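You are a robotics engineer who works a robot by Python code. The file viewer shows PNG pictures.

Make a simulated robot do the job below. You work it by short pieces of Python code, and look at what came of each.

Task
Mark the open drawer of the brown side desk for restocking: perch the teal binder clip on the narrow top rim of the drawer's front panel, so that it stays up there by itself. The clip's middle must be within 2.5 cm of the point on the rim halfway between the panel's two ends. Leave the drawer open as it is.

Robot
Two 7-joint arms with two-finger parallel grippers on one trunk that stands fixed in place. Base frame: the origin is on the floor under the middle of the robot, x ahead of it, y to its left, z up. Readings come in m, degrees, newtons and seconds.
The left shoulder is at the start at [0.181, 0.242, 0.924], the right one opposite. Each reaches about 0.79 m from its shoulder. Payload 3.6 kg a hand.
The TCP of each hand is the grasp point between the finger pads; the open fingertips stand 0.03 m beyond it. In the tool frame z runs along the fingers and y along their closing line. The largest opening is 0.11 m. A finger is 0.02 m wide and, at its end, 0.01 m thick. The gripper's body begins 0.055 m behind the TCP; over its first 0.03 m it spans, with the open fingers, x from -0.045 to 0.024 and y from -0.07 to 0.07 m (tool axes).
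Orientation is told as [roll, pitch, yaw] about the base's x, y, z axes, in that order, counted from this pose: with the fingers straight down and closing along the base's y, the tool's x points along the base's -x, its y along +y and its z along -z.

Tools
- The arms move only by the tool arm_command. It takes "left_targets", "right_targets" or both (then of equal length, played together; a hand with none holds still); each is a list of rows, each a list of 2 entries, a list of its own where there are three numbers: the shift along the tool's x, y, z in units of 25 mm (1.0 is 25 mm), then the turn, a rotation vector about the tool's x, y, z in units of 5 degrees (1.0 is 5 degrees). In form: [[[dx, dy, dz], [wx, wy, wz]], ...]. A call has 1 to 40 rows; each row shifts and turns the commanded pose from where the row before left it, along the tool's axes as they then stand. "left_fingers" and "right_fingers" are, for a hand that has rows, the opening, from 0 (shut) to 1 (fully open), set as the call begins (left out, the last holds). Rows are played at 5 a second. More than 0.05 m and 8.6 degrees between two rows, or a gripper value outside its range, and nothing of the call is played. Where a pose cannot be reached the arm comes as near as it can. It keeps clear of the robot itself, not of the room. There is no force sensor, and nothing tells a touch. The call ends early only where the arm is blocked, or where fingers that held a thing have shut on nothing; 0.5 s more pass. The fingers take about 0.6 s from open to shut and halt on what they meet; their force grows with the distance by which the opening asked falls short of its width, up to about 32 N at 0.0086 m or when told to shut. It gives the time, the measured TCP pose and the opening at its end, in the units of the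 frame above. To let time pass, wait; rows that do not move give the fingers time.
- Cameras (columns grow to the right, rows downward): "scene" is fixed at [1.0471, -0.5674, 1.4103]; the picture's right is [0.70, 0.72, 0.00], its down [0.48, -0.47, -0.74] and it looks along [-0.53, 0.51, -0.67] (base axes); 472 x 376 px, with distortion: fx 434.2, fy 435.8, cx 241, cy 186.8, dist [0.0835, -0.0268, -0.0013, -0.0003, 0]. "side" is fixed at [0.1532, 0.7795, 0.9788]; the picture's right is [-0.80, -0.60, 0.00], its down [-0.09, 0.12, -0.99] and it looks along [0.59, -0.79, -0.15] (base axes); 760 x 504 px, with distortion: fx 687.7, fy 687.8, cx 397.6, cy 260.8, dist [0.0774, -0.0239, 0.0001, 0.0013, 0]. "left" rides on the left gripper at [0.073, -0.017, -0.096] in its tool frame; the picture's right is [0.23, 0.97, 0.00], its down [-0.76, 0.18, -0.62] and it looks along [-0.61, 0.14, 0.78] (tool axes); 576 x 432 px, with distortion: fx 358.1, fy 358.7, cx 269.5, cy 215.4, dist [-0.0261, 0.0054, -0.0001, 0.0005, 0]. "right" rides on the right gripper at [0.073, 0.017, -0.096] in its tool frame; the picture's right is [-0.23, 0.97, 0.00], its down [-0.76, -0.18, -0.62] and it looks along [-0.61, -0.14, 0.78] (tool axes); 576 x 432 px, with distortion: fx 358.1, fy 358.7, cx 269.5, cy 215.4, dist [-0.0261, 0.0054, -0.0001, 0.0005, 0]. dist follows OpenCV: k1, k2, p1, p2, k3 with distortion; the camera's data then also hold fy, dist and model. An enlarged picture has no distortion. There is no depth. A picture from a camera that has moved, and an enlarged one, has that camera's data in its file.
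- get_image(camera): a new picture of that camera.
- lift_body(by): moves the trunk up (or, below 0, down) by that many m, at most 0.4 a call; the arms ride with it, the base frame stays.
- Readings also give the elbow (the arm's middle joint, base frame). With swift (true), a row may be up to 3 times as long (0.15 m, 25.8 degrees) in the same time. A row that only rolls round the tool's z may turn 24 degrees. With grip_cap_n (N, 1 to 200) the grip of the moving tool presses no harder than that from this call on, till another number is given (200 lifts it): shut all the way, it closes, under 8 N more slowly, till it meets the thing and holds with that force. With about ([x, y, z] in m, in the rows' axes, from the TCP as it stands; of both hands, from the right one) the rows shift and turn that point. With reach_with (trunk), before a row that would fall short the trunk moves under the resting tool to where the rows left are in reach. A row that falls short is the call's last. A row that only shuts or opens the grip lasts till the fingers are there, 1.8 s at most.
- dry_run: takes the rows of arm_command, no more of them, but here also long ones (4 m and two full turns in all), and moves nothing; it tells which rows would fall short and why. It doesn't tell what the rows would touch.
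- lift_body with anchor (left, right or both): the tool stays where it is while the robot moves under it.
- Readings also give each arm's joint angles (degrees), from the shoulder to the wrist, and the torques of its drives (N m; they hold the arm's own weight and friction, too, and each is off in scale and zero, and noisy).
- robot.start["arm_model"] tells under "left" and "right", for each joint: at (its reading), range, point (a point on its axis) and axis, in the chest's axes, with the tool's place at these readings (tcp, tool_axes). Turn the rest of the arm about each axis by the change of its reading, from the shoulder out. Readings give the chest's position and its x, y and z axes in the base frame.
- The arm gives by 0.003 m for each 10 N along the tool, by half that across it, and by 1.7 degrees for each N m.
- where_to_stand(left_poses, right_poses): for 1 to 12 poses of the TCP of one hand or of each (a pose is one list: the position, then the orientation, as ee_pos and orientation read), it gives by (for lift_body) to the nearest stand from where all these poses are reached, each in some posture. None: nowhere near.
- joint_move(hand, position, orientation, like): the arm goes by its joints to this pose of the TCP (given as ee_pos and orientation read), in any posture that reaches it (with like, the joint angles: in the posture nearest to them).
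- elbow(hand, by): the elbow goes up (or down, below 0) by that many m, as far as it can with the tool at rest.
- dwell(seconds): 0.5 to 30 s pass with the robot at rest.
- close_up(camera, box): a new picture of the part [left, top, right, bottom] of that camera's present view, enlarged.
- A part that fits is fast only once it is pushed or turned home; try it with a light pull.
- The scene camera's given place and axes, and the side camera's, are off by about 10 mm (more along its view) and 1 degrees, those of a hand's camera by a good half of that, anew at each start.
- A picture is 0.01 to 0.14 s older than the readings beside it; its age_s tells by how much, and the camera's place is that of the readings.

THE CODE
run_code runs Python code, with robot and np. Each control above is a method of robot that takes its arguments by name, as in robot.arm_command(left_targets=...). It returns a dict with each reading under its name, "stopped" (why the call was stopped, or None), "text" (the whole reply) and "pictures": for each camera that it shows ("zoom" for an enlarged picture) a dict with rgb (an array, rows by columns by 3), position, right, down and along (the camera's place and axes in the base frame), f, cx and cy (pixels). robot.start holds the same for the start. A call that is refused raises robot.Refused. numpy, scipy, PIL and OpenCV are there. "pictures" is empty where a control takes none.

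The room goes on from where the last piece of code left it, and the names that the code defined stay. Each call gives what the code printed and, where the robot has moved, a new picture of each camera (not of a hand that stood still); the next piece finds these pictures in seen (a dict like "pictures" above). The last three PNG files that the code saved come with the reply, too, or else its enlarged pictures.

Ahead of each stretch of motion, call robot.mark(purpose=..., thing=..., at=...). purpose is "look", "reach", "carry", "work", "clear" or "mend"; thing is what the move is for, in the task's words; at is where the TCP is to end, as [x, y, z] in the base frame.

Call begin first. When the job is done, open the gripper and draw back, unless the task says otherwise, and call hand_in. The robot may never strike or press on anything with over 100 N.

Request:
begin()

```text
The code runs in /workdir/runs/start0.
clock: 0.0
left_ee_pos: [0.5974, 0.4343, 0.9622]
left_orientation: [0.0, 0.0, -0.1]
left_finger_gap: 0.1097
left_joint angles: [138.0, -12.7, 77.7, 74.5, 16.2, 144.4, 55.5]
left_joint torques: [19.18, -0.57, -5.13, -0.81, 0.12, 0.21, 0.04]
left_elbow: [0.4675, 0.1996, 1.0438]
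right_ee_pos: [0.4186, -0.3882, 0.8576]
right_orientation: [0.0, 0.0, 0.0]
right_finger_gap: 0.11
right_joint angles: [43.3, 127.4, -10.1, 130.6, 149.7, -88.4, 52.8]
right_joint torques: [4.75, 8.46, 4.79, -3.67, 0.15, -0.13, 0.0]
right_elbow: [0.1593, -0.4928, 1.109]
trunk travel left (down, up): [-0.046, 0.717]
chest position: [0.1638, 0.0001, 0.9318]
chest axes: [[0.8915, 0.0002, -0.453], [-0.0002, 1.0, 0.0001], [0.453, 0.0, 0.8915]]
at 0 s; pictures: scene, right, left, side
```

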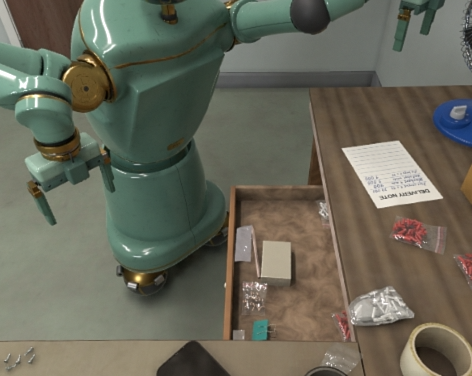

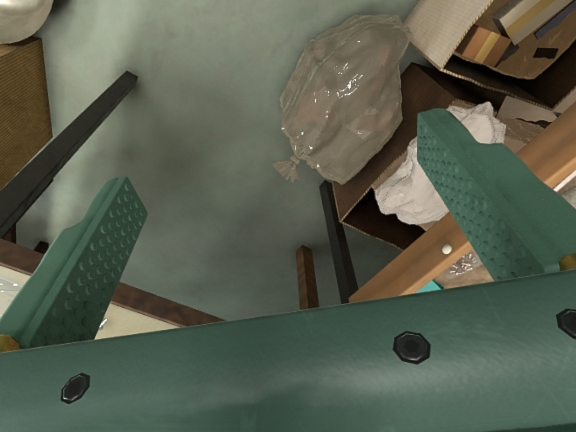

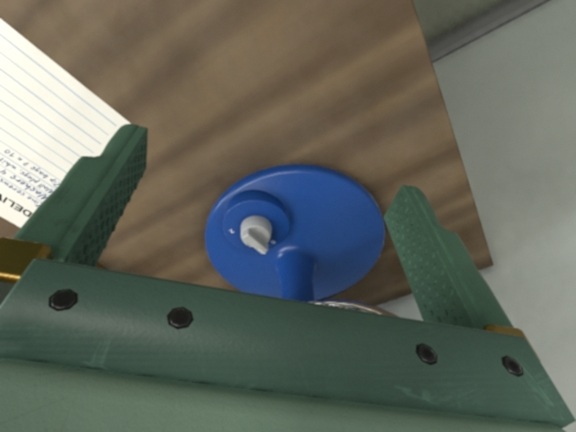

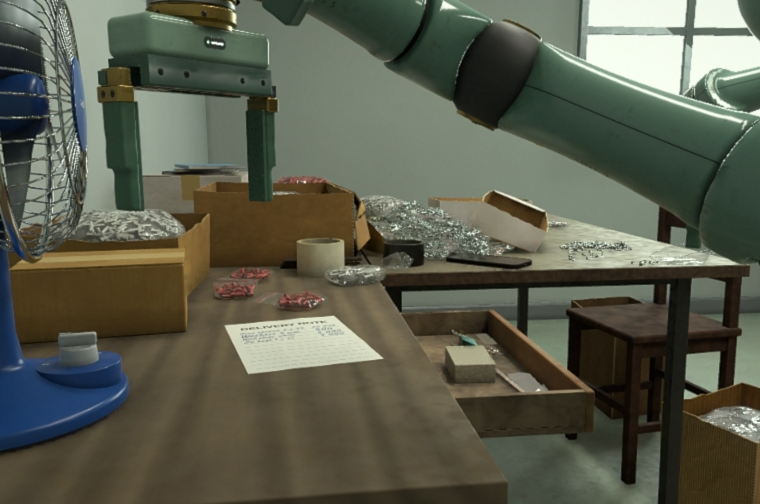

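```python
print(robot.start.keys())
for k,v in robot.start['pictures'].items(): print(k,{a:b for a,b in v.items() if a!='rgb'})
print(robot.start['arm_model'])
z1=robot.close_up(camera='scene',box=[215,270,315,350])
z2=robot.close_up(camera='side',box=[420,305,540,385])
z3=robot.close_up(camera='scene',box=[190,170,390,360])
for z in (z1,z2,z3): print({a:(b if a!='rgb' else b.shape) for a,b in z['pictures']['zoom'].items()})
```

```text
dict_keys(['stopped', 'text', 'clock', 'left_ee_pos', 'left_orientation', 'left_finger_gap', 'left_joint angles', 'left_joint torques', 'left_elbow', 'right_ee_pos', 'right_orientation', 'right_finger_gap', 'right_joint angles', 'right_joint torques', 'right_elbow', 'trunk travel left (down, up)', 'chest position', 'chest axes', 'pictures', 'arm_model'])
scene {'position': array([ 1.0471, -0.5674,  1.4103]), 'right': array([0.6958, 0.7182, 0.    ]), 'down': array([ 0.4832, -0.4681, -0.7398]), 'along': array([-0.5314,  0.5148, -0.6728]), 'f': 434.2, 'cx': 241.0, 'cy': 186.8, 'fy': 435.8, 'dist': array([ 0.0835, -0.0268, -0.0013, -0.0003,  0.    ]), 'model': 'radial', 'age_s': 0.068}
right {'position': array([ 0.3458, -0.37  ,  0.953 ]), 'right': array([ 2.273e-01,  9.738e-01, -7.000e-04]), 'down': array([ 0.762 , -0.1775,  0.6228]), 'along': array([ 0.6063, -0.1421, -0.7824]), 'f': 358.1, 'cx': 269.5, 'cy': 215.4, 'fy': 358.7, 'dist': array([-0.0261,  0.0054, -0.0001,  0.0005,  0.    ]), 'model': 'radial', 'age_s': 0.085}
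left {'position': array([0.5256, 0.416 , 1.0563]), 'right': array([-2.271e-01,  9.739e-01,  7.000e-04]), 'down': array([0.7615, 0.1772, 0.6235]), 'along': array([ 0.607 ,  0.1421, -0.7819]), 'f': 358.1, 'cx': 269.5, 'cy': 215.4, 'fy': 358.7, 'dist': array([-0.0261,  0.0054, -0.0001,  0.0005,  0.    ]), 'model': 'radial', 'age_s': 0.09}
side {'position': array([0.1532, 0.7795, 0.9788]), 'right': array([-0.8001, -0.5999,  0.    ]), 'down': array([-0.0919,  0.1226, -0.9882]), 'along': array([ 0.5928, -0.7906, -0.1532]), 'f': 687.7, 'cx': 397.6, 'cy': 260.8, 'fy': 687.8, 'dist': array([ 0.0774, -0.0239,  0.0001,  0.0013,  0.    ]), 'model': 'radial', 'age_s': 0.092}
{'left': {'at': [138.05, -12.74, 77.66, 74.54, 16.21, 144.4, 55.51], 'range': [[-66.0, 170.0], [-23.0, 147.0], [-147.0, 147.0], [2.0, 144.0], [-164.0, 164.0], [-164.0, 164.0], [-172.0, 172.0]], 'point': [[0.0192, 0.1738, 0.0], [0.0192, 0.2418, 0.0], [0.0802, 0.2212, 0.068], [0.222, 0.2008, 0.2353], [0.2551, 0.2664, 0.2981], [0.2862, 0.4348, 0.3932], [0.3112, 0.4348, 0.3442]], 'axis': [[0.0, -1.0, 0.0001], [-0.7442, 0.0001, 0.6679], [-0.6515, 0.2204, -0.7259], [-0.7585, -0.2084, 0.6174], [-0.159, -0.8597, -0.4855], [-0.863, -0.4905, 0.121], [-0.4542, -0.0009, 0.8909]], 'slides': [False, False, False, False, False, False, False], 'tcp': [0.3725, 0.435, 0.2239], 'tool_axes': [[-0.8909, 0.0004, -0.4542], [-0.0001, 1.0, 0.001], [0.4542, 0.0009, -0.8909]]}, 'right': {'at': [43.26, 127.43, -10.14, 130.58, 149.7, -88.39, 52.85], 'range': [[-66.0, 170.0], [-23.0, 147.0], [-147.0, 147.0], [2.0, 144.0], [-164.0, 164.0], [-164.0, 164.0], [-172.0, 172.0]], 'point': [[0.0192, -0.1736, 0.0], [0.0192, -0.2416, 0.0], [-0.0199, -0.316, 0.0414], [-0.0872, -0.4925, 0.1548], [0.0008, -0.472, 0.1891], [0.1747, -0.3867, 0.218], [0.1997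, -0.3868, 0.169]], 'axis': [[0.0, -1.0, 0.0001], [-0.7277, 0.0, -0.6859], [-0.417, -0.794, 0.4424], [-0.4079, 0.5984, 0.6895], [0.8881, 0.4352, 0.1477], [0.8417, -0.5236, -0.1319], [0.454, -0.0009, -0.891]], 'slides': [False, False, False, False, False, False, False], 'tcp': [0.261, -0.3869, 0.0487], 'tool_axes': [[-0.891, 0.0002, -0.454], [0.0006, 1.0, -0.0007], [0.454, -0.0009, -0.891]]}}
{'position': array([ 1.0471, -0.5674,  1.4103]), 'right': array([0.6958, 0.7182, 0.    ]), 'down': array([ 0.4832, -0.4681, -0.7398]), 'along': array([-0.5314,  0.5148, -0.6728]), 'f': 2058.0, 'cx': 122.9, 'cy': -389.2, 'age_s': 0.068, 'rgb': (376, 472, 3)}
{'position': array([0.1532, 0.7795, 0.9788]), 'right': array([-0.8001, -0.5999,  0.    ]), 'down': array([-0.0919,  0.1226, -0.9882]), 'along': array([ 0.5928, -0.7906, -0.1532]), 'f': 4346.7, 'cx': -138.7, 'cy': -278.2, 'age_s': 0.092, 'rgb': (505, 760, 3)}
{'position': array([ 1.0471, -0.5674,  1.4103]), 'right': array([0.6958, 0.7182, 0.    ]), 'down': array([ 0.4832, -0.4681, -0.7398]), 'along': array([-0.5314,  0.5148, -0.6728]), 'f': 872.6, 'cx': 138.7, 'cy': 33.5, 'age_s': 0.068, 'rgb': (376, 472, 3)}
at 0 s; pictures: 002_zoom.png, 003_zoom.png, 004_zoom.png
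```

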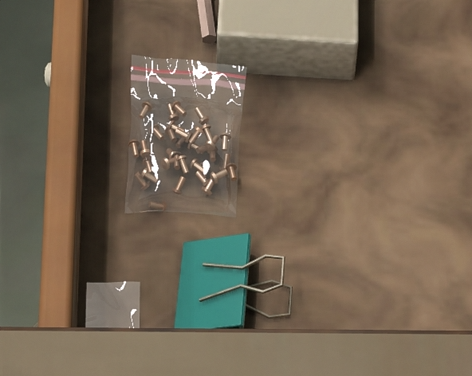

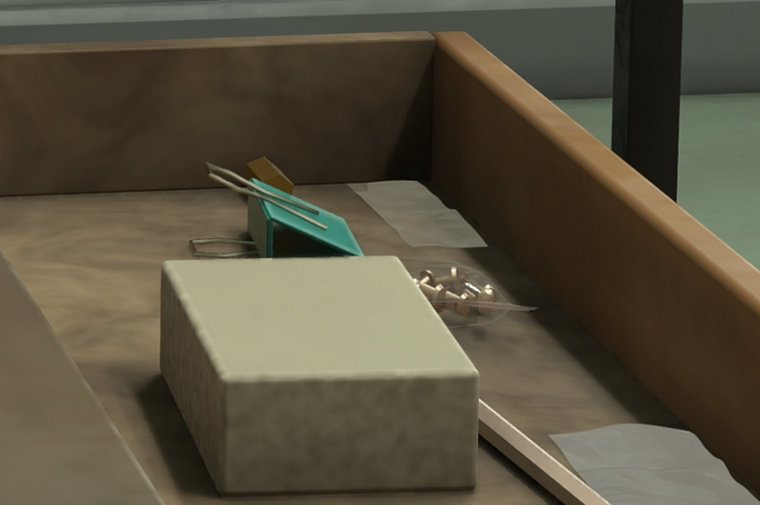

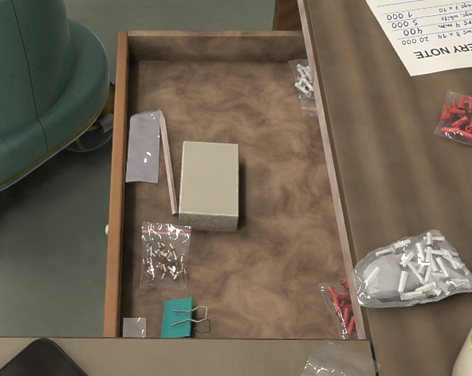

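```python
import cv2
from PIL import Image
from scipy.spatial.transform import Rotation as Rot
def ray(p,u,v):
    fy=p.get('fy',p['f'])
    if p.get('dist') is not None:
        K=np.array([[p['f'],0,p['cx']],[0,fy,p['cy']],[0,0,1]])
        x,y=cv2.undistortPoints(np.array([[[u,v]]],float),K,np.array(p['dist']))[0,0]
    else: x,y=(u-p['cx'])/p['f'],(v-p['cy'])/fy
    d=x*np.array(p['right'])+y*np.array(p['down'])+np.array(p['along'])
    return np.array(p['position']),d/np.linalg.norm(d)
def tri(*obs):
    A=np.zeros((3,3));b=np.zeros(3);rs=[]
    for p,u,v in obs:
        o,d=ray(p,u,v);M=np.eye(3)-np.outer(d,d);A+=M;b+=M@o;rs.append((o,M))
    X=np.linalg.solve(A,b)
    return X,[float(np.linalg.norm(M@(X-o))) for o,M in rs]
def onz(p,u,v,z):
    o,d=ray(p,u,v);return o+d*(z-o[2])/d[2]
def proj(p,X):
    X=np.atleast_2d(X)-p['position']
    c=np.stack([X@p['right'],X@p['down'],X@p['along']],1)
    fy=p.get('fy',p['f'])
    K=np.array([[p['f'],0,p['cx']],[0,fy,p['cy']],[0,0,1]])
    return cv2.projectPoints(c,np.zeros(3),np.zeros(3),K,np.array(p.get('dist',np.zeros(5)),float))[0][:,0]
np.set_printoptions(precision=4,suppress=True)
def zoom(cam,box): return robot.close_up(camera=cam,box=box)['pictures']['zoom']
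def save(p,name,s=1):
    im=Image.fromarray(p['rgb'] if isinstance(p,dict) else p)
    if s!=1: im=im.resize((int(im.width*s),int(im.height*s)),Image.LANCZOS)
    im.save(name)
Z1,Z2,Z3=[z['pictures']['zoom'] for z in (z1,z2,z3)]
S0=robot.start['pictures']
Z4=zoom('side',[510,365,630,445])
Z5=zoom('scene',[215,170,295,234])
Z6=zoom('right',[330,200,490,320])
```

```text
at 0 s; pictures: 005_zoom.png, 006_zoom.png, 007_zoom.png
```

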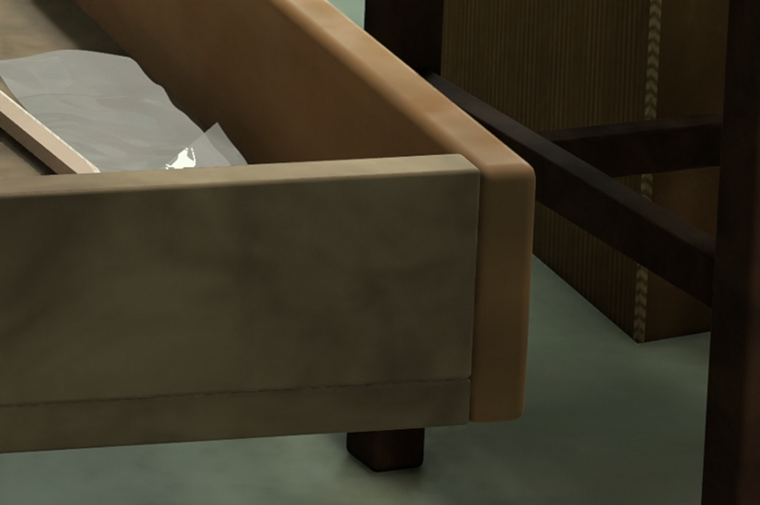

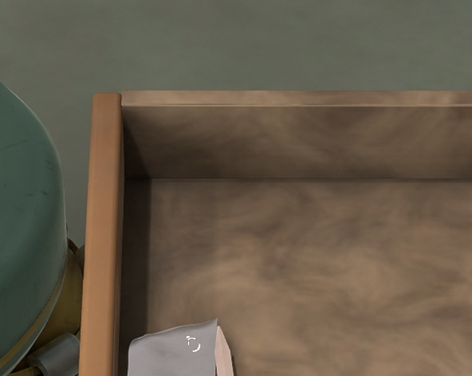

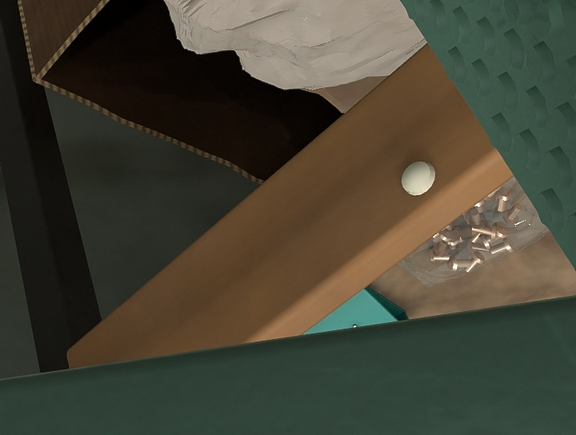

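```python
print('rim L outer',tri((Z5,93,94),(Z4,533,166)))
print('rim L inner',tri((Z5,121,94),(Z4,479,168)))
print('clip top L',tri((Z1,248,234),(Z2,270,221)))
print('clip top L 3',tri((Z1,248,234),(Z2,270,221),(Z6,405,313)))
print('clip tip L',tri((Z1,185,241),(Z2,364,257)),tri((Z1,185,241),(Z6,365,288)))
print('knob',tri((Z1,47,74),(Z6,417,178)))
print('box',tri((Z3,184,141),(Z2,478,374)),tri((Z3,238,144),(Z2,224,380)),tri((Z3,180,213),(Z2,397,257)),tri((Z3,238,216),(Z2,163,262)))
print('handle top',tri((Z1,284,257),(Z2,209,175)),tri((Z1,282,286),(Z2,206,163)))
print('handle bot',tri((Z1,291,287),(Z2,195,255)),tri((Z1,290,316),(Z2,191,241)))
for z in (0.63,0.64,0.65,0.66,0.67):
    print(z,onz(Z2,466,32,z),onz(Z2,434,33,z), onz(Z4,533,166,z),onz(Z4,479,168,z))
```

```text
rim L outer (array([ 0.4547, -0.0295,  0.6861]), [0.00040870748594636254, 0.00040870748594623027])
rim L inner (array([ 0.4628, -0.0212,  0.6862]), [0.0006549419041075148, 0.0006549419041075418])
clip top L (array([ 0.7603, -0.2183,  0.6594]), [0.00025942535531332084, 0.0002594253553135007])
clip top L 3 (array([ 0.7588, -0.2231,  0.6525]), [0.007100650512634534, 0.007011334400085504, 0.01191592135493504])
clip tip L (array([ 0.7402, -0.2346,  0.6489]), [7.87992981605066e-05, 7.879929816046554e-05]) (array([ 0.7393, -0.2392,  0.6446]), [0.005987283231371887, 0.005987283231371863])
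knob (array([ 0.6546, -0.2376,  0.6731]), [0.006009370213442281, 0.006009370213442211])
box (array([ 0.626 , -0.0903,  0.6728]), [0.0004679742770873672, 0.00046797427708731155]) (array([ 0.6707, -0.0507,  0.6729]), [0.0002715236494192806, 0.0002715236494192787]) (array([ 0.6901, -0.1635,  0.6734]), [0.0006703673137736785, 0.0006703673137738444]) (array([ 0.7345, -0.1236,  0.6737]), [3.8050320840269943e-05, 3.805032084024703e-05])
handle top (array([ 0.781 , -0.2198,  0.6688]), [0.00040525711906370335, 0.00040525711906342114]) (array([ 0.7888, -0.2299,  0.6689]), [8.239742972579587e-05, 8.239742972598947e-05])
handle bot (array([ 0.7838, -0.2171,  0.646 ]), [0.00023952609305798766, 0.0002395260930578791]) (array([ 0.7919, -0.2271,  0.6464]), [0.00010552971857880949, 0.00010552971857867479])
0.63 [ 0.8937 -0.5696  0.63  ] [ 0.902  -0.5613  0.63  ] [ 0.5122 -0.1852  0.63  ] [ 0.5219 -0.1762  0.63  ]
0.64 [ 0.8724 -0.5309  0.64  ] [ 0.8806 -0.5228  0.64  ] [ 0.502  -0.1575  0.64  ] [ 0.5113 -0.1488  0.64  ]
0.65 [ 0.8512 -0.4922  0.65  ] [ 0.8591 -0.4844  0.65  ] [ 0.4917 -0.1298  0.65  ] [ 0.5008 -0.1214  0.65  ]
0.66 [ 0.83   -0.4535  0.66  ] [ 0.8376 -0.446   0.66  ] [ 0.4814 -0.1022  0.66  ] [ 0.4902 -0.094   0.66  ]
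0.67 [ 0.8087 -0.4149  0.67  ] [ 0.8162 -0.4075  0.67  ] [ 0.4711 -0.0745  0.67  ] [ 0.4796 -0.0666  0.67  ]
at 0 s; pictures: none, as the robot has not moved
```

```python
Z7=zoom('side',[440,320,500,360])
Z8=zoom('side',[360,230,600,390])
Z9=zoom('scene',[130,200,390,376])
```

```text
at 0 s; pictures: 008_zoom.png, 009_zoom.png, 010_zoom.png
```

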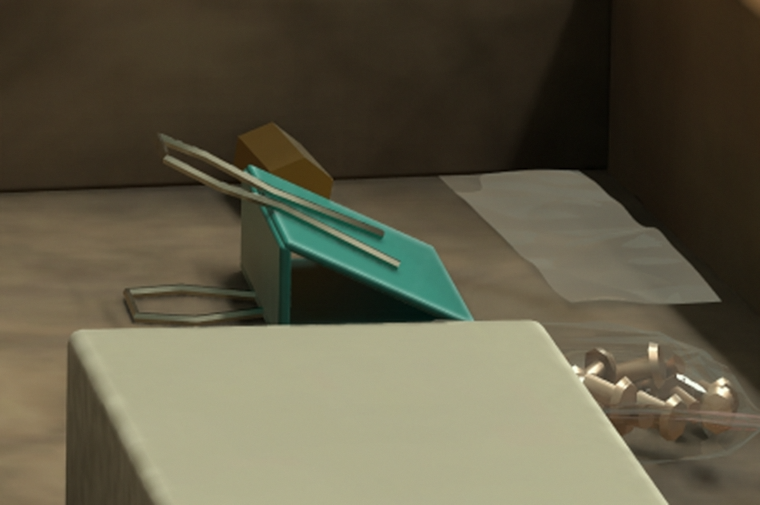

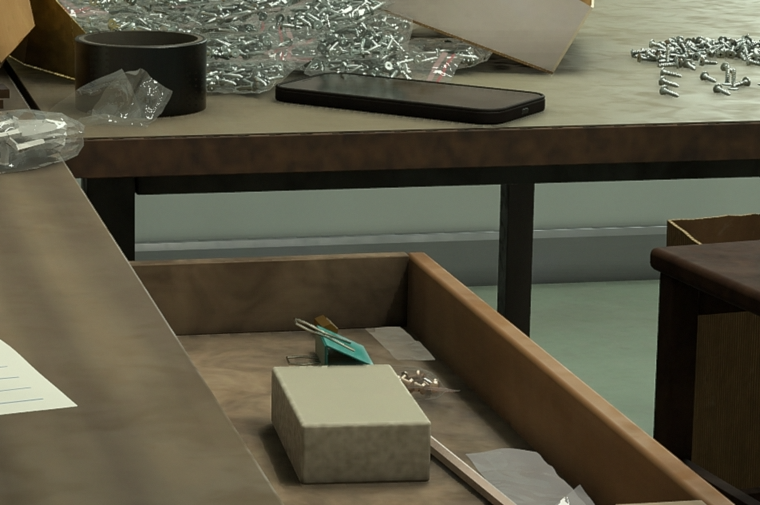

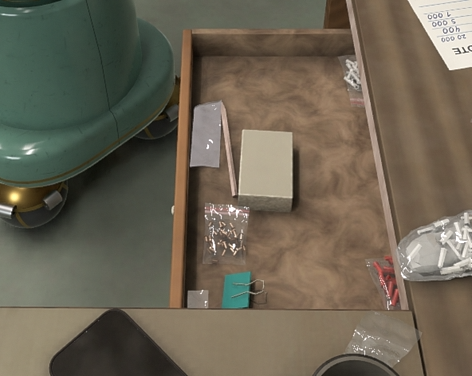

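```python
def plane(p,a,b):
    o,d1=ray(p,*a);_,d2=ray(p,*b);n=np.cross(d1,d2);n/=np.linalg.norm(n);return o,n
def hit(p,u,v,pl):
    o,d=ray(p,u,v);return o+d*((pl[0]-o)@pl[1])/(d@pl[1])
L=np.array([0.4588,-0.0254,0]);es=np.array([0.702,-0.712,0]);en=np.array([0.712,0.702,0])
def dr(X): return np.array([(X-L)@es,(X-L)@en,X[2]])
pl=plane(Z9,(0,307),(410,310))
for uv in [(85,138),(400,130),(755,122)]: X=hit(Z8,*uv,pl);print('table edge',X,dr(X))
pl=plane(Z9,(352,0),(412,310))
for uv in [(66,163),(280,503)]: X=hit(Z8,*uv,pl);print('desk edge',X,dr(X))
pl=plane(Z9,(191,30),(181,307))
for P,uv in [(Z2,(434,33)),(Z4,(479,168))]: X=hit(P,*uv,pl);print('rim inner',X,dr(X))
for n,a,b in [('topL',(248,234),(288,250)),('topR',(243,326),(247,166)),('tipR',(175,330),(432,246)),('tipL',(185,241),(472,319))]:
    X,r=tri((Z1,*a),(Z7,*b));print(n,X,dr(X),r)
for z in (0.64,0.644): print('floor',dr(onz(Z7,608,169,z)),dr(onz(Z7,330,200,z)),dr(onz(Z7,243,275,z)))
print('box bottom',tri((Z3,235,231),(Z2,161,368)))
print(robot.where_to_stand(right_poses=[[0.765,-0.243,0.675,0,0,45],[0.765,-0.243,0.80,0,0,45],[0.62,-0.19,0.715,0,0,-45],[0.62,-0.19,0.80,0,0,-45]])['text'])
```

```text
table edge [ 0.9148 -0.2005  0.7625] [0.4448 0.2017 0.7625]
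table edge [ 0.7827 -0.3347  0.7624] [0.4476 0.0135 0.7624]
table edge [ 0.6266 -0.4928  0.7618] [ 0.4506 -0.2086  0.7618]
desk edge [ 0.903  -0.1678  0.754 ] [0.4132 0.2163 0.754 ]
desk edge [0.5004 0.235  0.7522] [-0.1562  0.2125  0.7522]
rim inner [ 0.7736 -0.3314  0.6898] [0.4389 0.0094 0.6898]
rim inner [ 0.4621 -0.021   0.6866] [-0.0008  0.0054  0.6866]
topL [ 0.7602 -0.2185  0.6595] [0.3491 0.079  0.6595] [5.854286246971281e-05, 5.85428624698057e-05]
topR [ 0.7866 -0.2498  0.6606] [0.3899 0.0758 0.6606] [0.00023248677042742543, 0.00023248677042737176]
tipR [ 0.765  -0.2655  0.649 ] [0.3859 0.0495 0.649 ] [0.00012033212845624759, 0.00012033212845615088]
tipL [ 0.7404 -0.2348  0.6494] [0.3468 0.0535 0.6494] [4.172985500072571e-05, 4.172985500054378e-05]
floor [0.4572 0.0041 0.64  ] [0.4452 0.0501 0.64  ] [0.4062 0.0722 0.64  ]
floor [0.4425 0.0082 0.644 ] [0.4307 0.0536 0.644 ] [0.3921 0.0755 0.644 ]
box bottom (array([ 0.7336, -0.1231,  0.6461]), [0.0006421537267841699, 0.0006421537267842854])
by: None
at 0 s; pictures: scene, side
```

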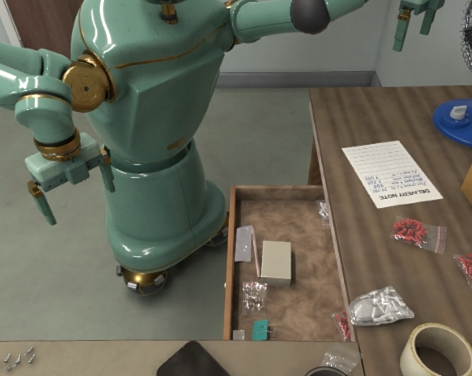

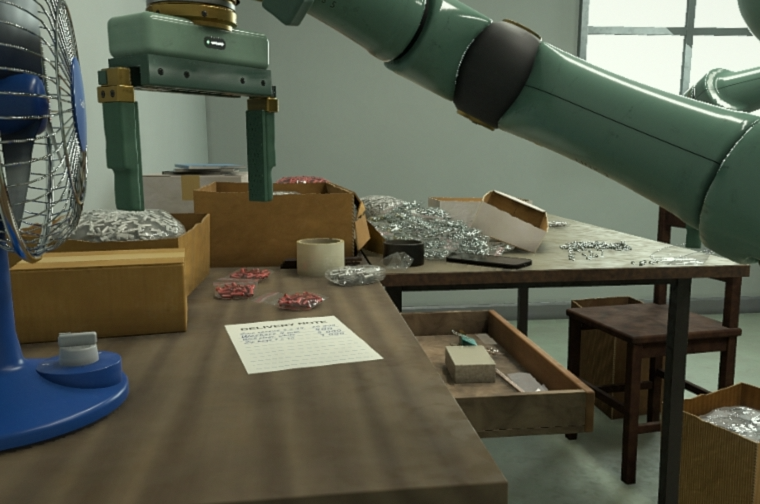

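```python
R0=np.diag([-1.,1,-1])
def o2R(o): return Rot.from_euler('xyz',o,degrees=True).as_matrix()@R0
def R2o(R): return Rot.from_matrix(R@R0.T).as_euler('xyz',degrees=True)
def rows_from(p,R,poses):
    rows=[]
    for q,Q in poses:
        d=R.T@(q-p)/0.025; w=np.degrees(Rot.from_matrix(R.T@Q).as_rotvec())/5
        rows.append([d.tolist(),w.tolist()]);p,R=q,Q
    return rows
def line(p,R,q,Q,n):
    w=Rot.from_matrix(R.T@Q).as_rotvec()
    return [(p+(q-p)*t,R@Rot.from_rotvec(w*t).as_matrix()) for t in np.arange(1,n+1)/n]
p0=np.array(robot.start['right_ee_pos']);Rs=o2R(robot.start['right_orientation'])
for ps in [[0.765,-0.243,0.675,0,0,45],[0.765,-0.243,0.80,0,0,45],[0.62,-0.19,0.715,0,0,-45],[0.62,-0.19,0.80,0,0,-45],[0.62,-0.19,0.715,0,0,45]]:
    print(ps,robot.where_to_stand(right_poses=[ps])['text'])
    print(robot.dry_run(right_targets=rows_from(p0,Rs,line(p0,Rs,np.array(ps[:3]),o2R(ps[3:]),12)))['text'])
```

```text
[0.765, -0.243, 0.675, 0, 0, 45] by: None
right hand would fall short: row 11, 12 (row 11: joint 1, 2 at its end (1 is at the shoulder); short by 0.023 m and 2.0 degrees; another posture of the arm reaches the last pose; with reach_with the robot looks for a place from which the rows are in reach)
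[0.765, -0.243, 0.8, 0, 0, 45] by: None
right hand would fall short: row 11, 12 (row 11: joint 2 at its end (1 is at the shoulder); short by 0.026 m and 3.0 degrees; another posture of the arm reaches the last pose; with reach_with the robot looks for a place from which the rows are in reach)
[0.62, -0.19, 0.715, 0, 0, -45] by: 0.0
every row is in reach
[0.62, -0.19, 0.8, 0, 0, -45] by: 0.0
every row is in reach
[0.62, -0.19, 0.715, 0, 0, 45] by: 0.0
every row is in reach
at 0 s; pictures: scene, side
```

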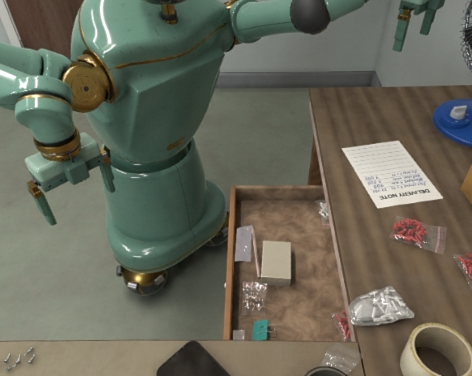

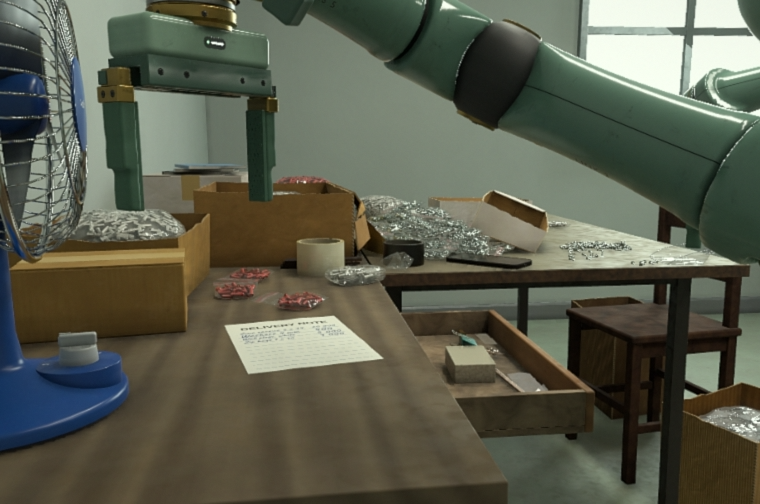

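```python
def RL(yaw,lean,roll=0): return o2R([roll,-lean,yaw])
print(RL(40,20))
for lean in (10,15,20,25):
    Rg=RL(40,lean); tip=np.array([0.766,-0.240,0.648]); g=tip-0.03*Rg[:,2]
    pre=g+np.array([-0.02,-0.02,0.085])
    Rp=RL(-44,lean); pl_=np.array([0.617,-0.18,0.692])-0.03*Rp[:,2]
    poses=line(p0,Rs,pre,Rg,10)+line(pre,Rg,g,Rg,3)+line(g,Rg,pre,Rg,3)+line(pre,Rg,pl_+[0,0,0.03],Rp,12)+line(pl_+[0,0,0.03],Rp,pl_,Rp,2)
    print(lean,robot.dry_run(right_targets=rows_from(p0,Rs,poses))['text'])
ZG=zoom('side',[60,0,360,220])
im=ZG['rgb'].copy()
pl0=np.array(robot.start['left_ee_pos']);Rl=o2R(robot.start['left_orientation'])
for z,c in [(-0.055,(255,0,0)),(-0.085,(255,255,0)),(-0.115,(0,255,255))]:
    pts=proj(ZG,[pl0+Rl@np.array([x,y,z]) for x,y in [(-.024,-.07),(-.024,.07),(.024,.07),(.024,-.07)]])
    cv2.polylines(im,[pts.astype(np.int32)],True,c,1)
for y in (-1,1):
    pts=proj(ZG,[pl0+Rl@np.array([x,y*yy,.03]) for x,yy in [(-.01,.055),(-.01,.065),(.01,.065),(.01,.055)]])
    cv2.polylines(im,[pts.astype(np.int32)],True,(255,0,255),1)
save(im,'g.png')
ZH=zoom('scene',[0,110,140,235]);save(ZH,'h.png',1.5)
```

```text
[[-0.7198 -0.6428  0.262 ]
 [-0.604   0.766   0.2198]
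 [-0.342   0.     -0.9397]]
10 right hand would fall short: row 12, 13 (row 12: joint 1, 2 at its end (1 is at the shoulder); short by 0.025 m and 0.0 degrees; another posture of the arm reaches the last pose; with reach_with the robot looks for a place from which the rows are in reach)
15 every row is in reach
20 every row is in reach
25 every row is in reach
at 0 s; pictures: scene, side, g.png, h.png
```

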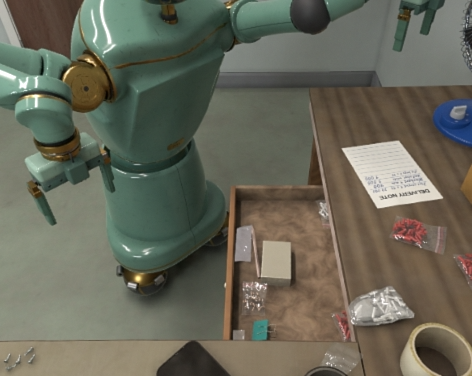

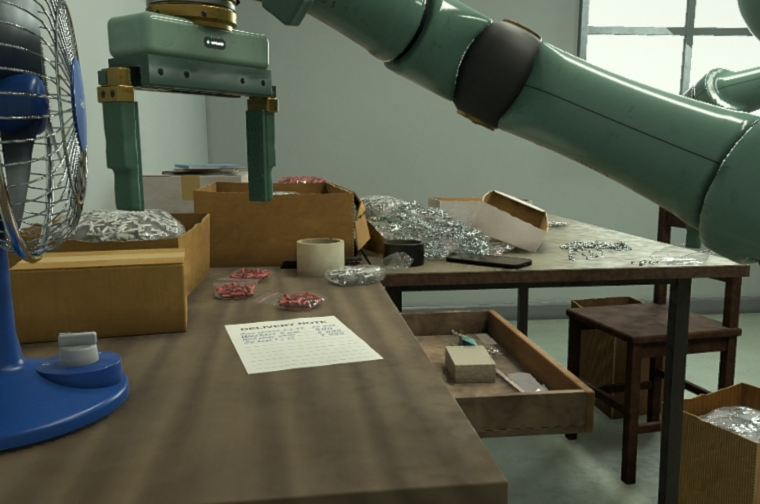

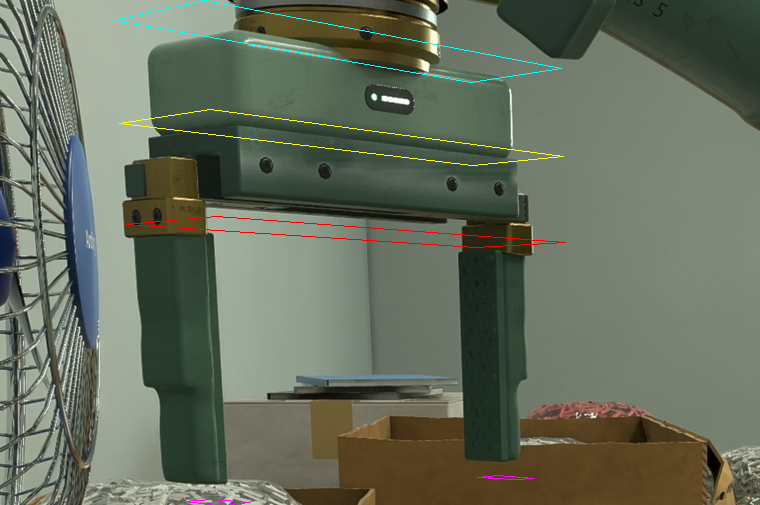

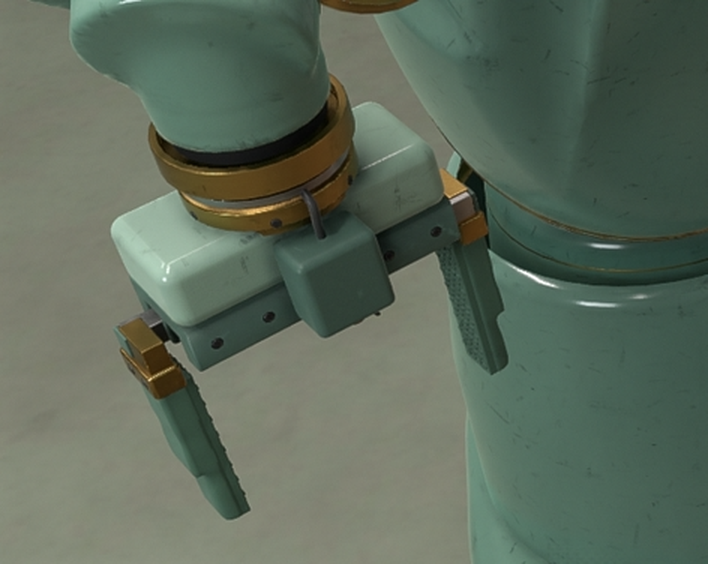

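```python
LEAN=18
cur=[p0.copy(),Rs.copy()]
log=[]
def go(poses,**kw):
    r=robot.arm_command(right_targets=rows_from(cur[0],cur[1],poses),**kw)
    cur[0],cur[1]=poses[-1][0].copy(),poses[-1][1].copy()
    print('stopped',r['stopped'],'| cmd',cur[0],R2o(cur[1]),'| got',r['right_ee_pos'],r['right_orientation'],r['right_finger_gap'])
    print(r['right_joint angles'],r['right_joint torques'],r['right_elbow'],r['chest position'],r.get('left_ee_pos'))
    log.append(r);return r
Rg=RL(40,LEAN); tip=np.array([0.766,-0.240,0.645]); g=tip-0.03*Rg[:,2]
pre=g+np.array([-0.022,-0.016,0.075])
path=line(p0,Rs,pre,Rg,12)
robot.mark(purpose='reach',thing='teal binder clip',at=g.tolist())
r=go(path[:7],right_fingers=0.52)
A=robot.get_image(camera='right')['pictures']['right']; rA=r
A_sc=zoom('scene',[60,150,300,340])
A_sd=zoom('side',[480,130,760,340])
```

```text
stopped None | cmd [ 0.6043 -0.3146  0.794 ] [  1.5719 -10.5265  23.0603] | got [0.6037, -0.3136, 0.7933] [1.4, -10.2, 23.0] 0.057
[-11.0, 132.5, 28.8, 106.3, 135.9, -66.0, 29.6] [11.47, 5.1, 5.79, -2.91, 0.09, 0.1, 0.01] [0.3384, -0.464, 1.0836] [0.1637, 0.0001, 0.9318] [0.597, 0.4342, 0.9622]
at 2 s; pictures: scene, right, side, 033_zoom.png, 034_zoom.png
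```

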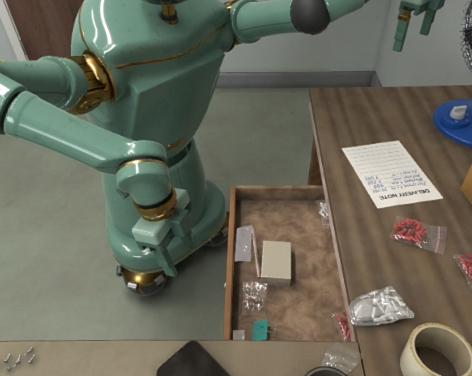

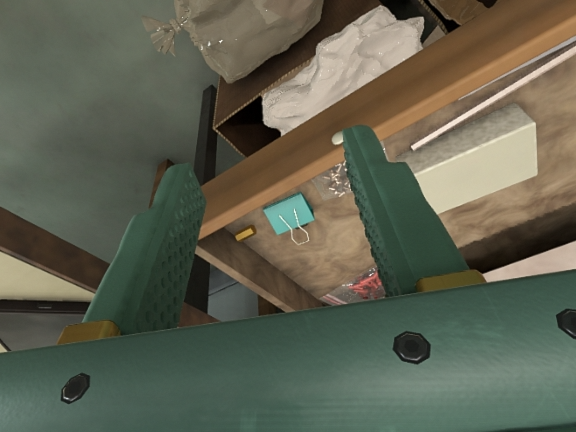

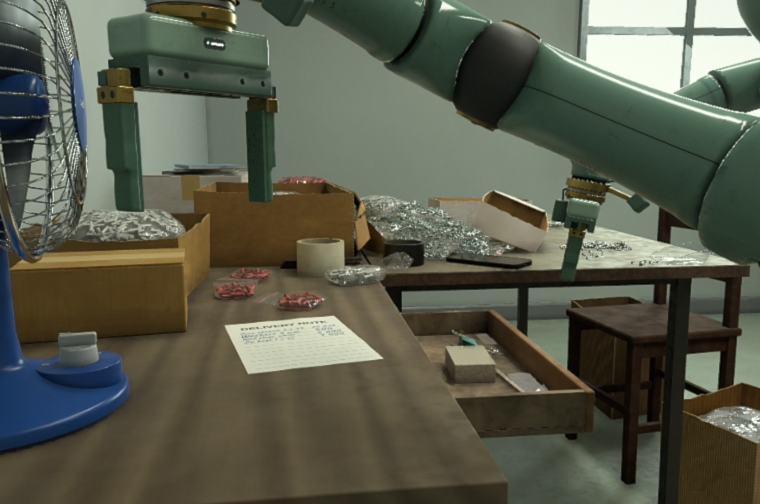

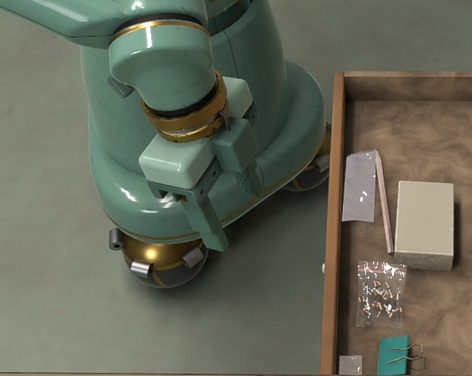

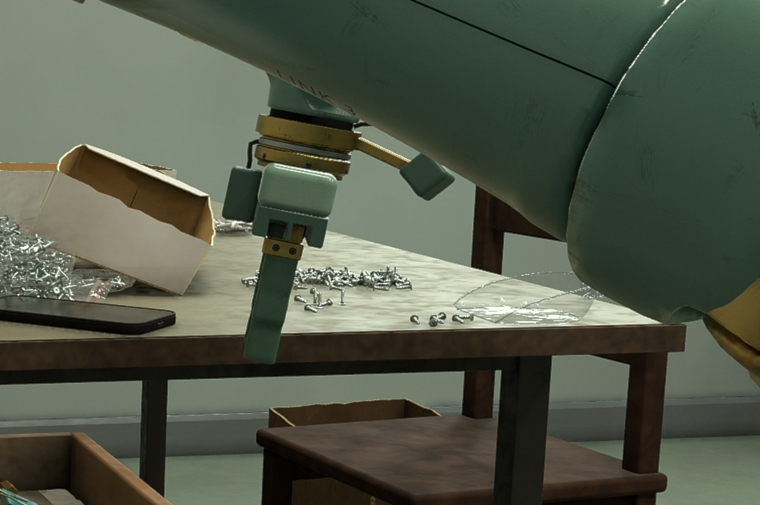

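```python
A1=zoom('right',[180,150,360,285])
A2=zoom('right',[380,80,560,215])
A3=zoom('right',[140,100,400,295])
save(A1,'a1.png',2);save(A2,'a2.png',2);save(A3,'a3.png',2)
```

```text
at 2 s; pictures: a1.png, a2.png, a3.png
```

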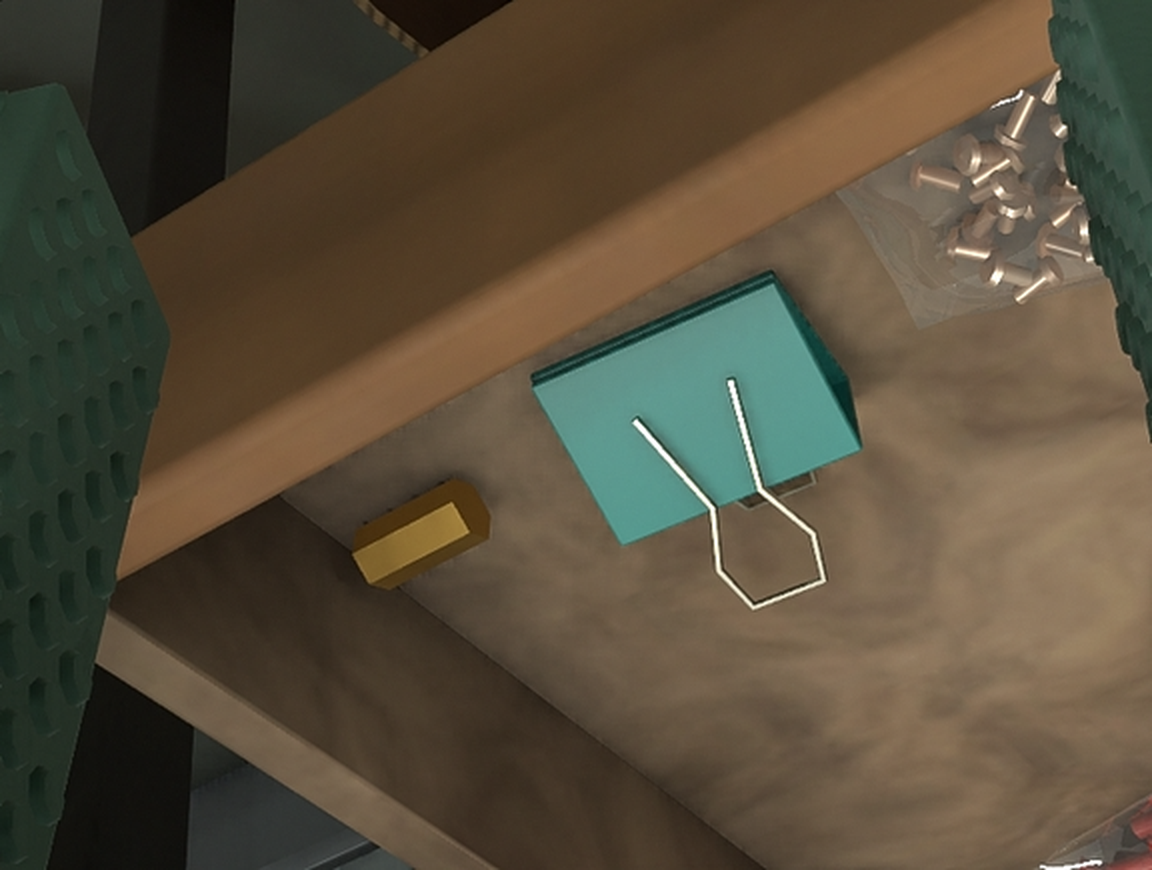

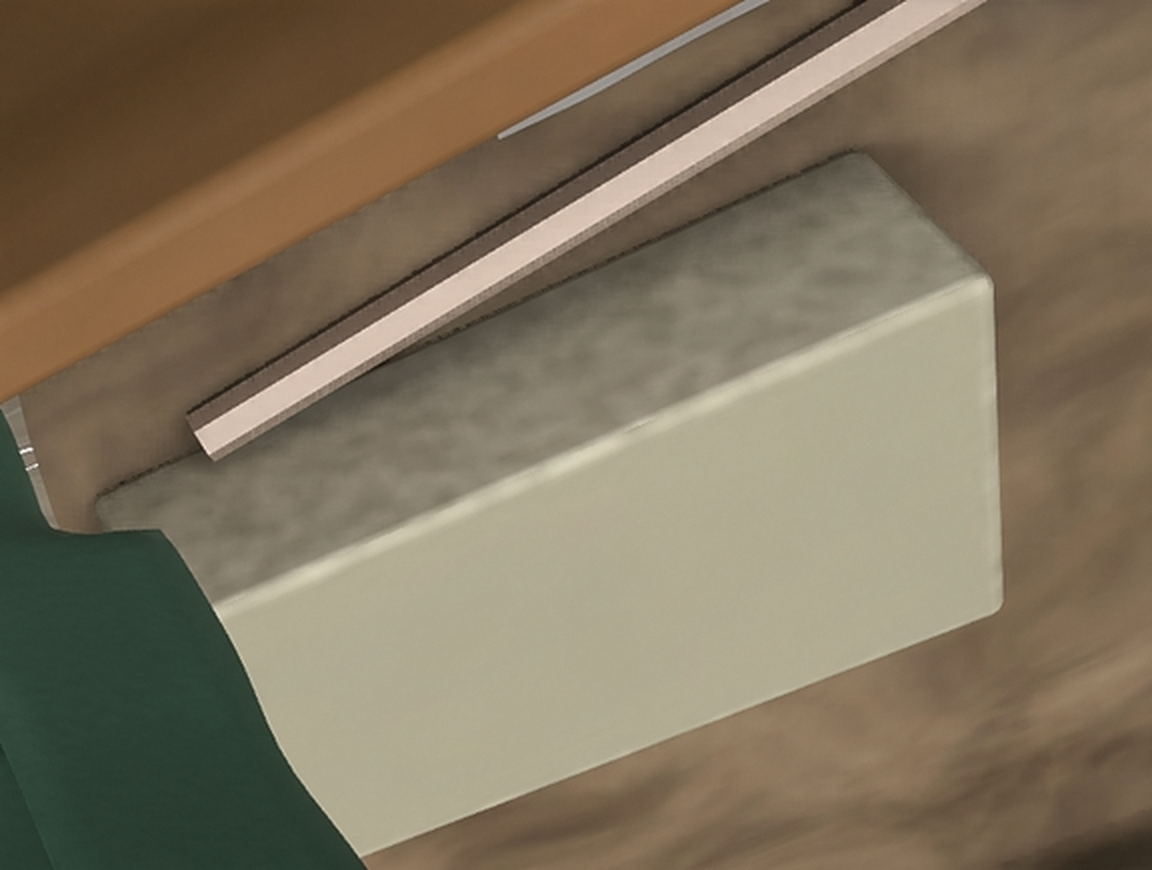

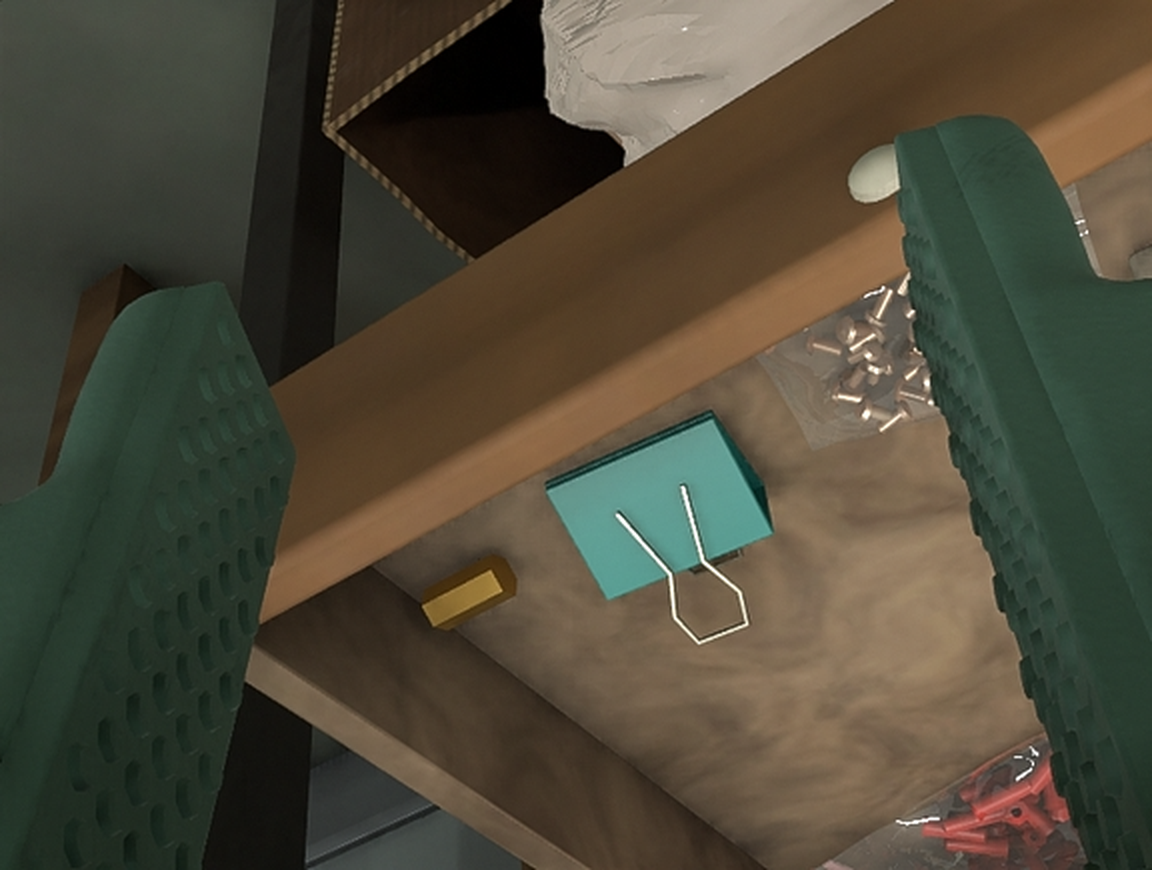

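```python
A4=zoom('scene',[140,225,210,281])
A5=zoom('side',[520,225,620,291])
A6=zoom('scene',[240,232,312,290])
def tips(r):
    p=np.array(r['right_ee_pos']);R=o2R(r['right_orientation']);h=r['right_finger_gap']/2
    return [[p+R@np.array([x,y*(h+yy),.03]) for x,yy in [(-.01,0),(-.01,.01),(.01,.01),(.01,0)]] for y in (-1,1)]
def draw(P,polys,name,s=2,closed=True):
    im=cv2.resize(P['rgb'],None,fx=s,fy=s,interpolation=cv2.INTER_CUBIC)
    for q in polys:
        pts=(proj(P,q)+0.5)*s-0.5
        cv2.polylines(im,[np.round(pts*16).astype(np.int32)],closed,(255,0,255),1,cv2.LINE_AA,4)
    save(im,name)
draw(A4,tips(rA),'a4.png');draw(A5,tips(rA),'a5.png',1);save(A6,'a6.png',2)
```

```text
at 2 s; pictures: a4.png, a5.png, a6.png
```

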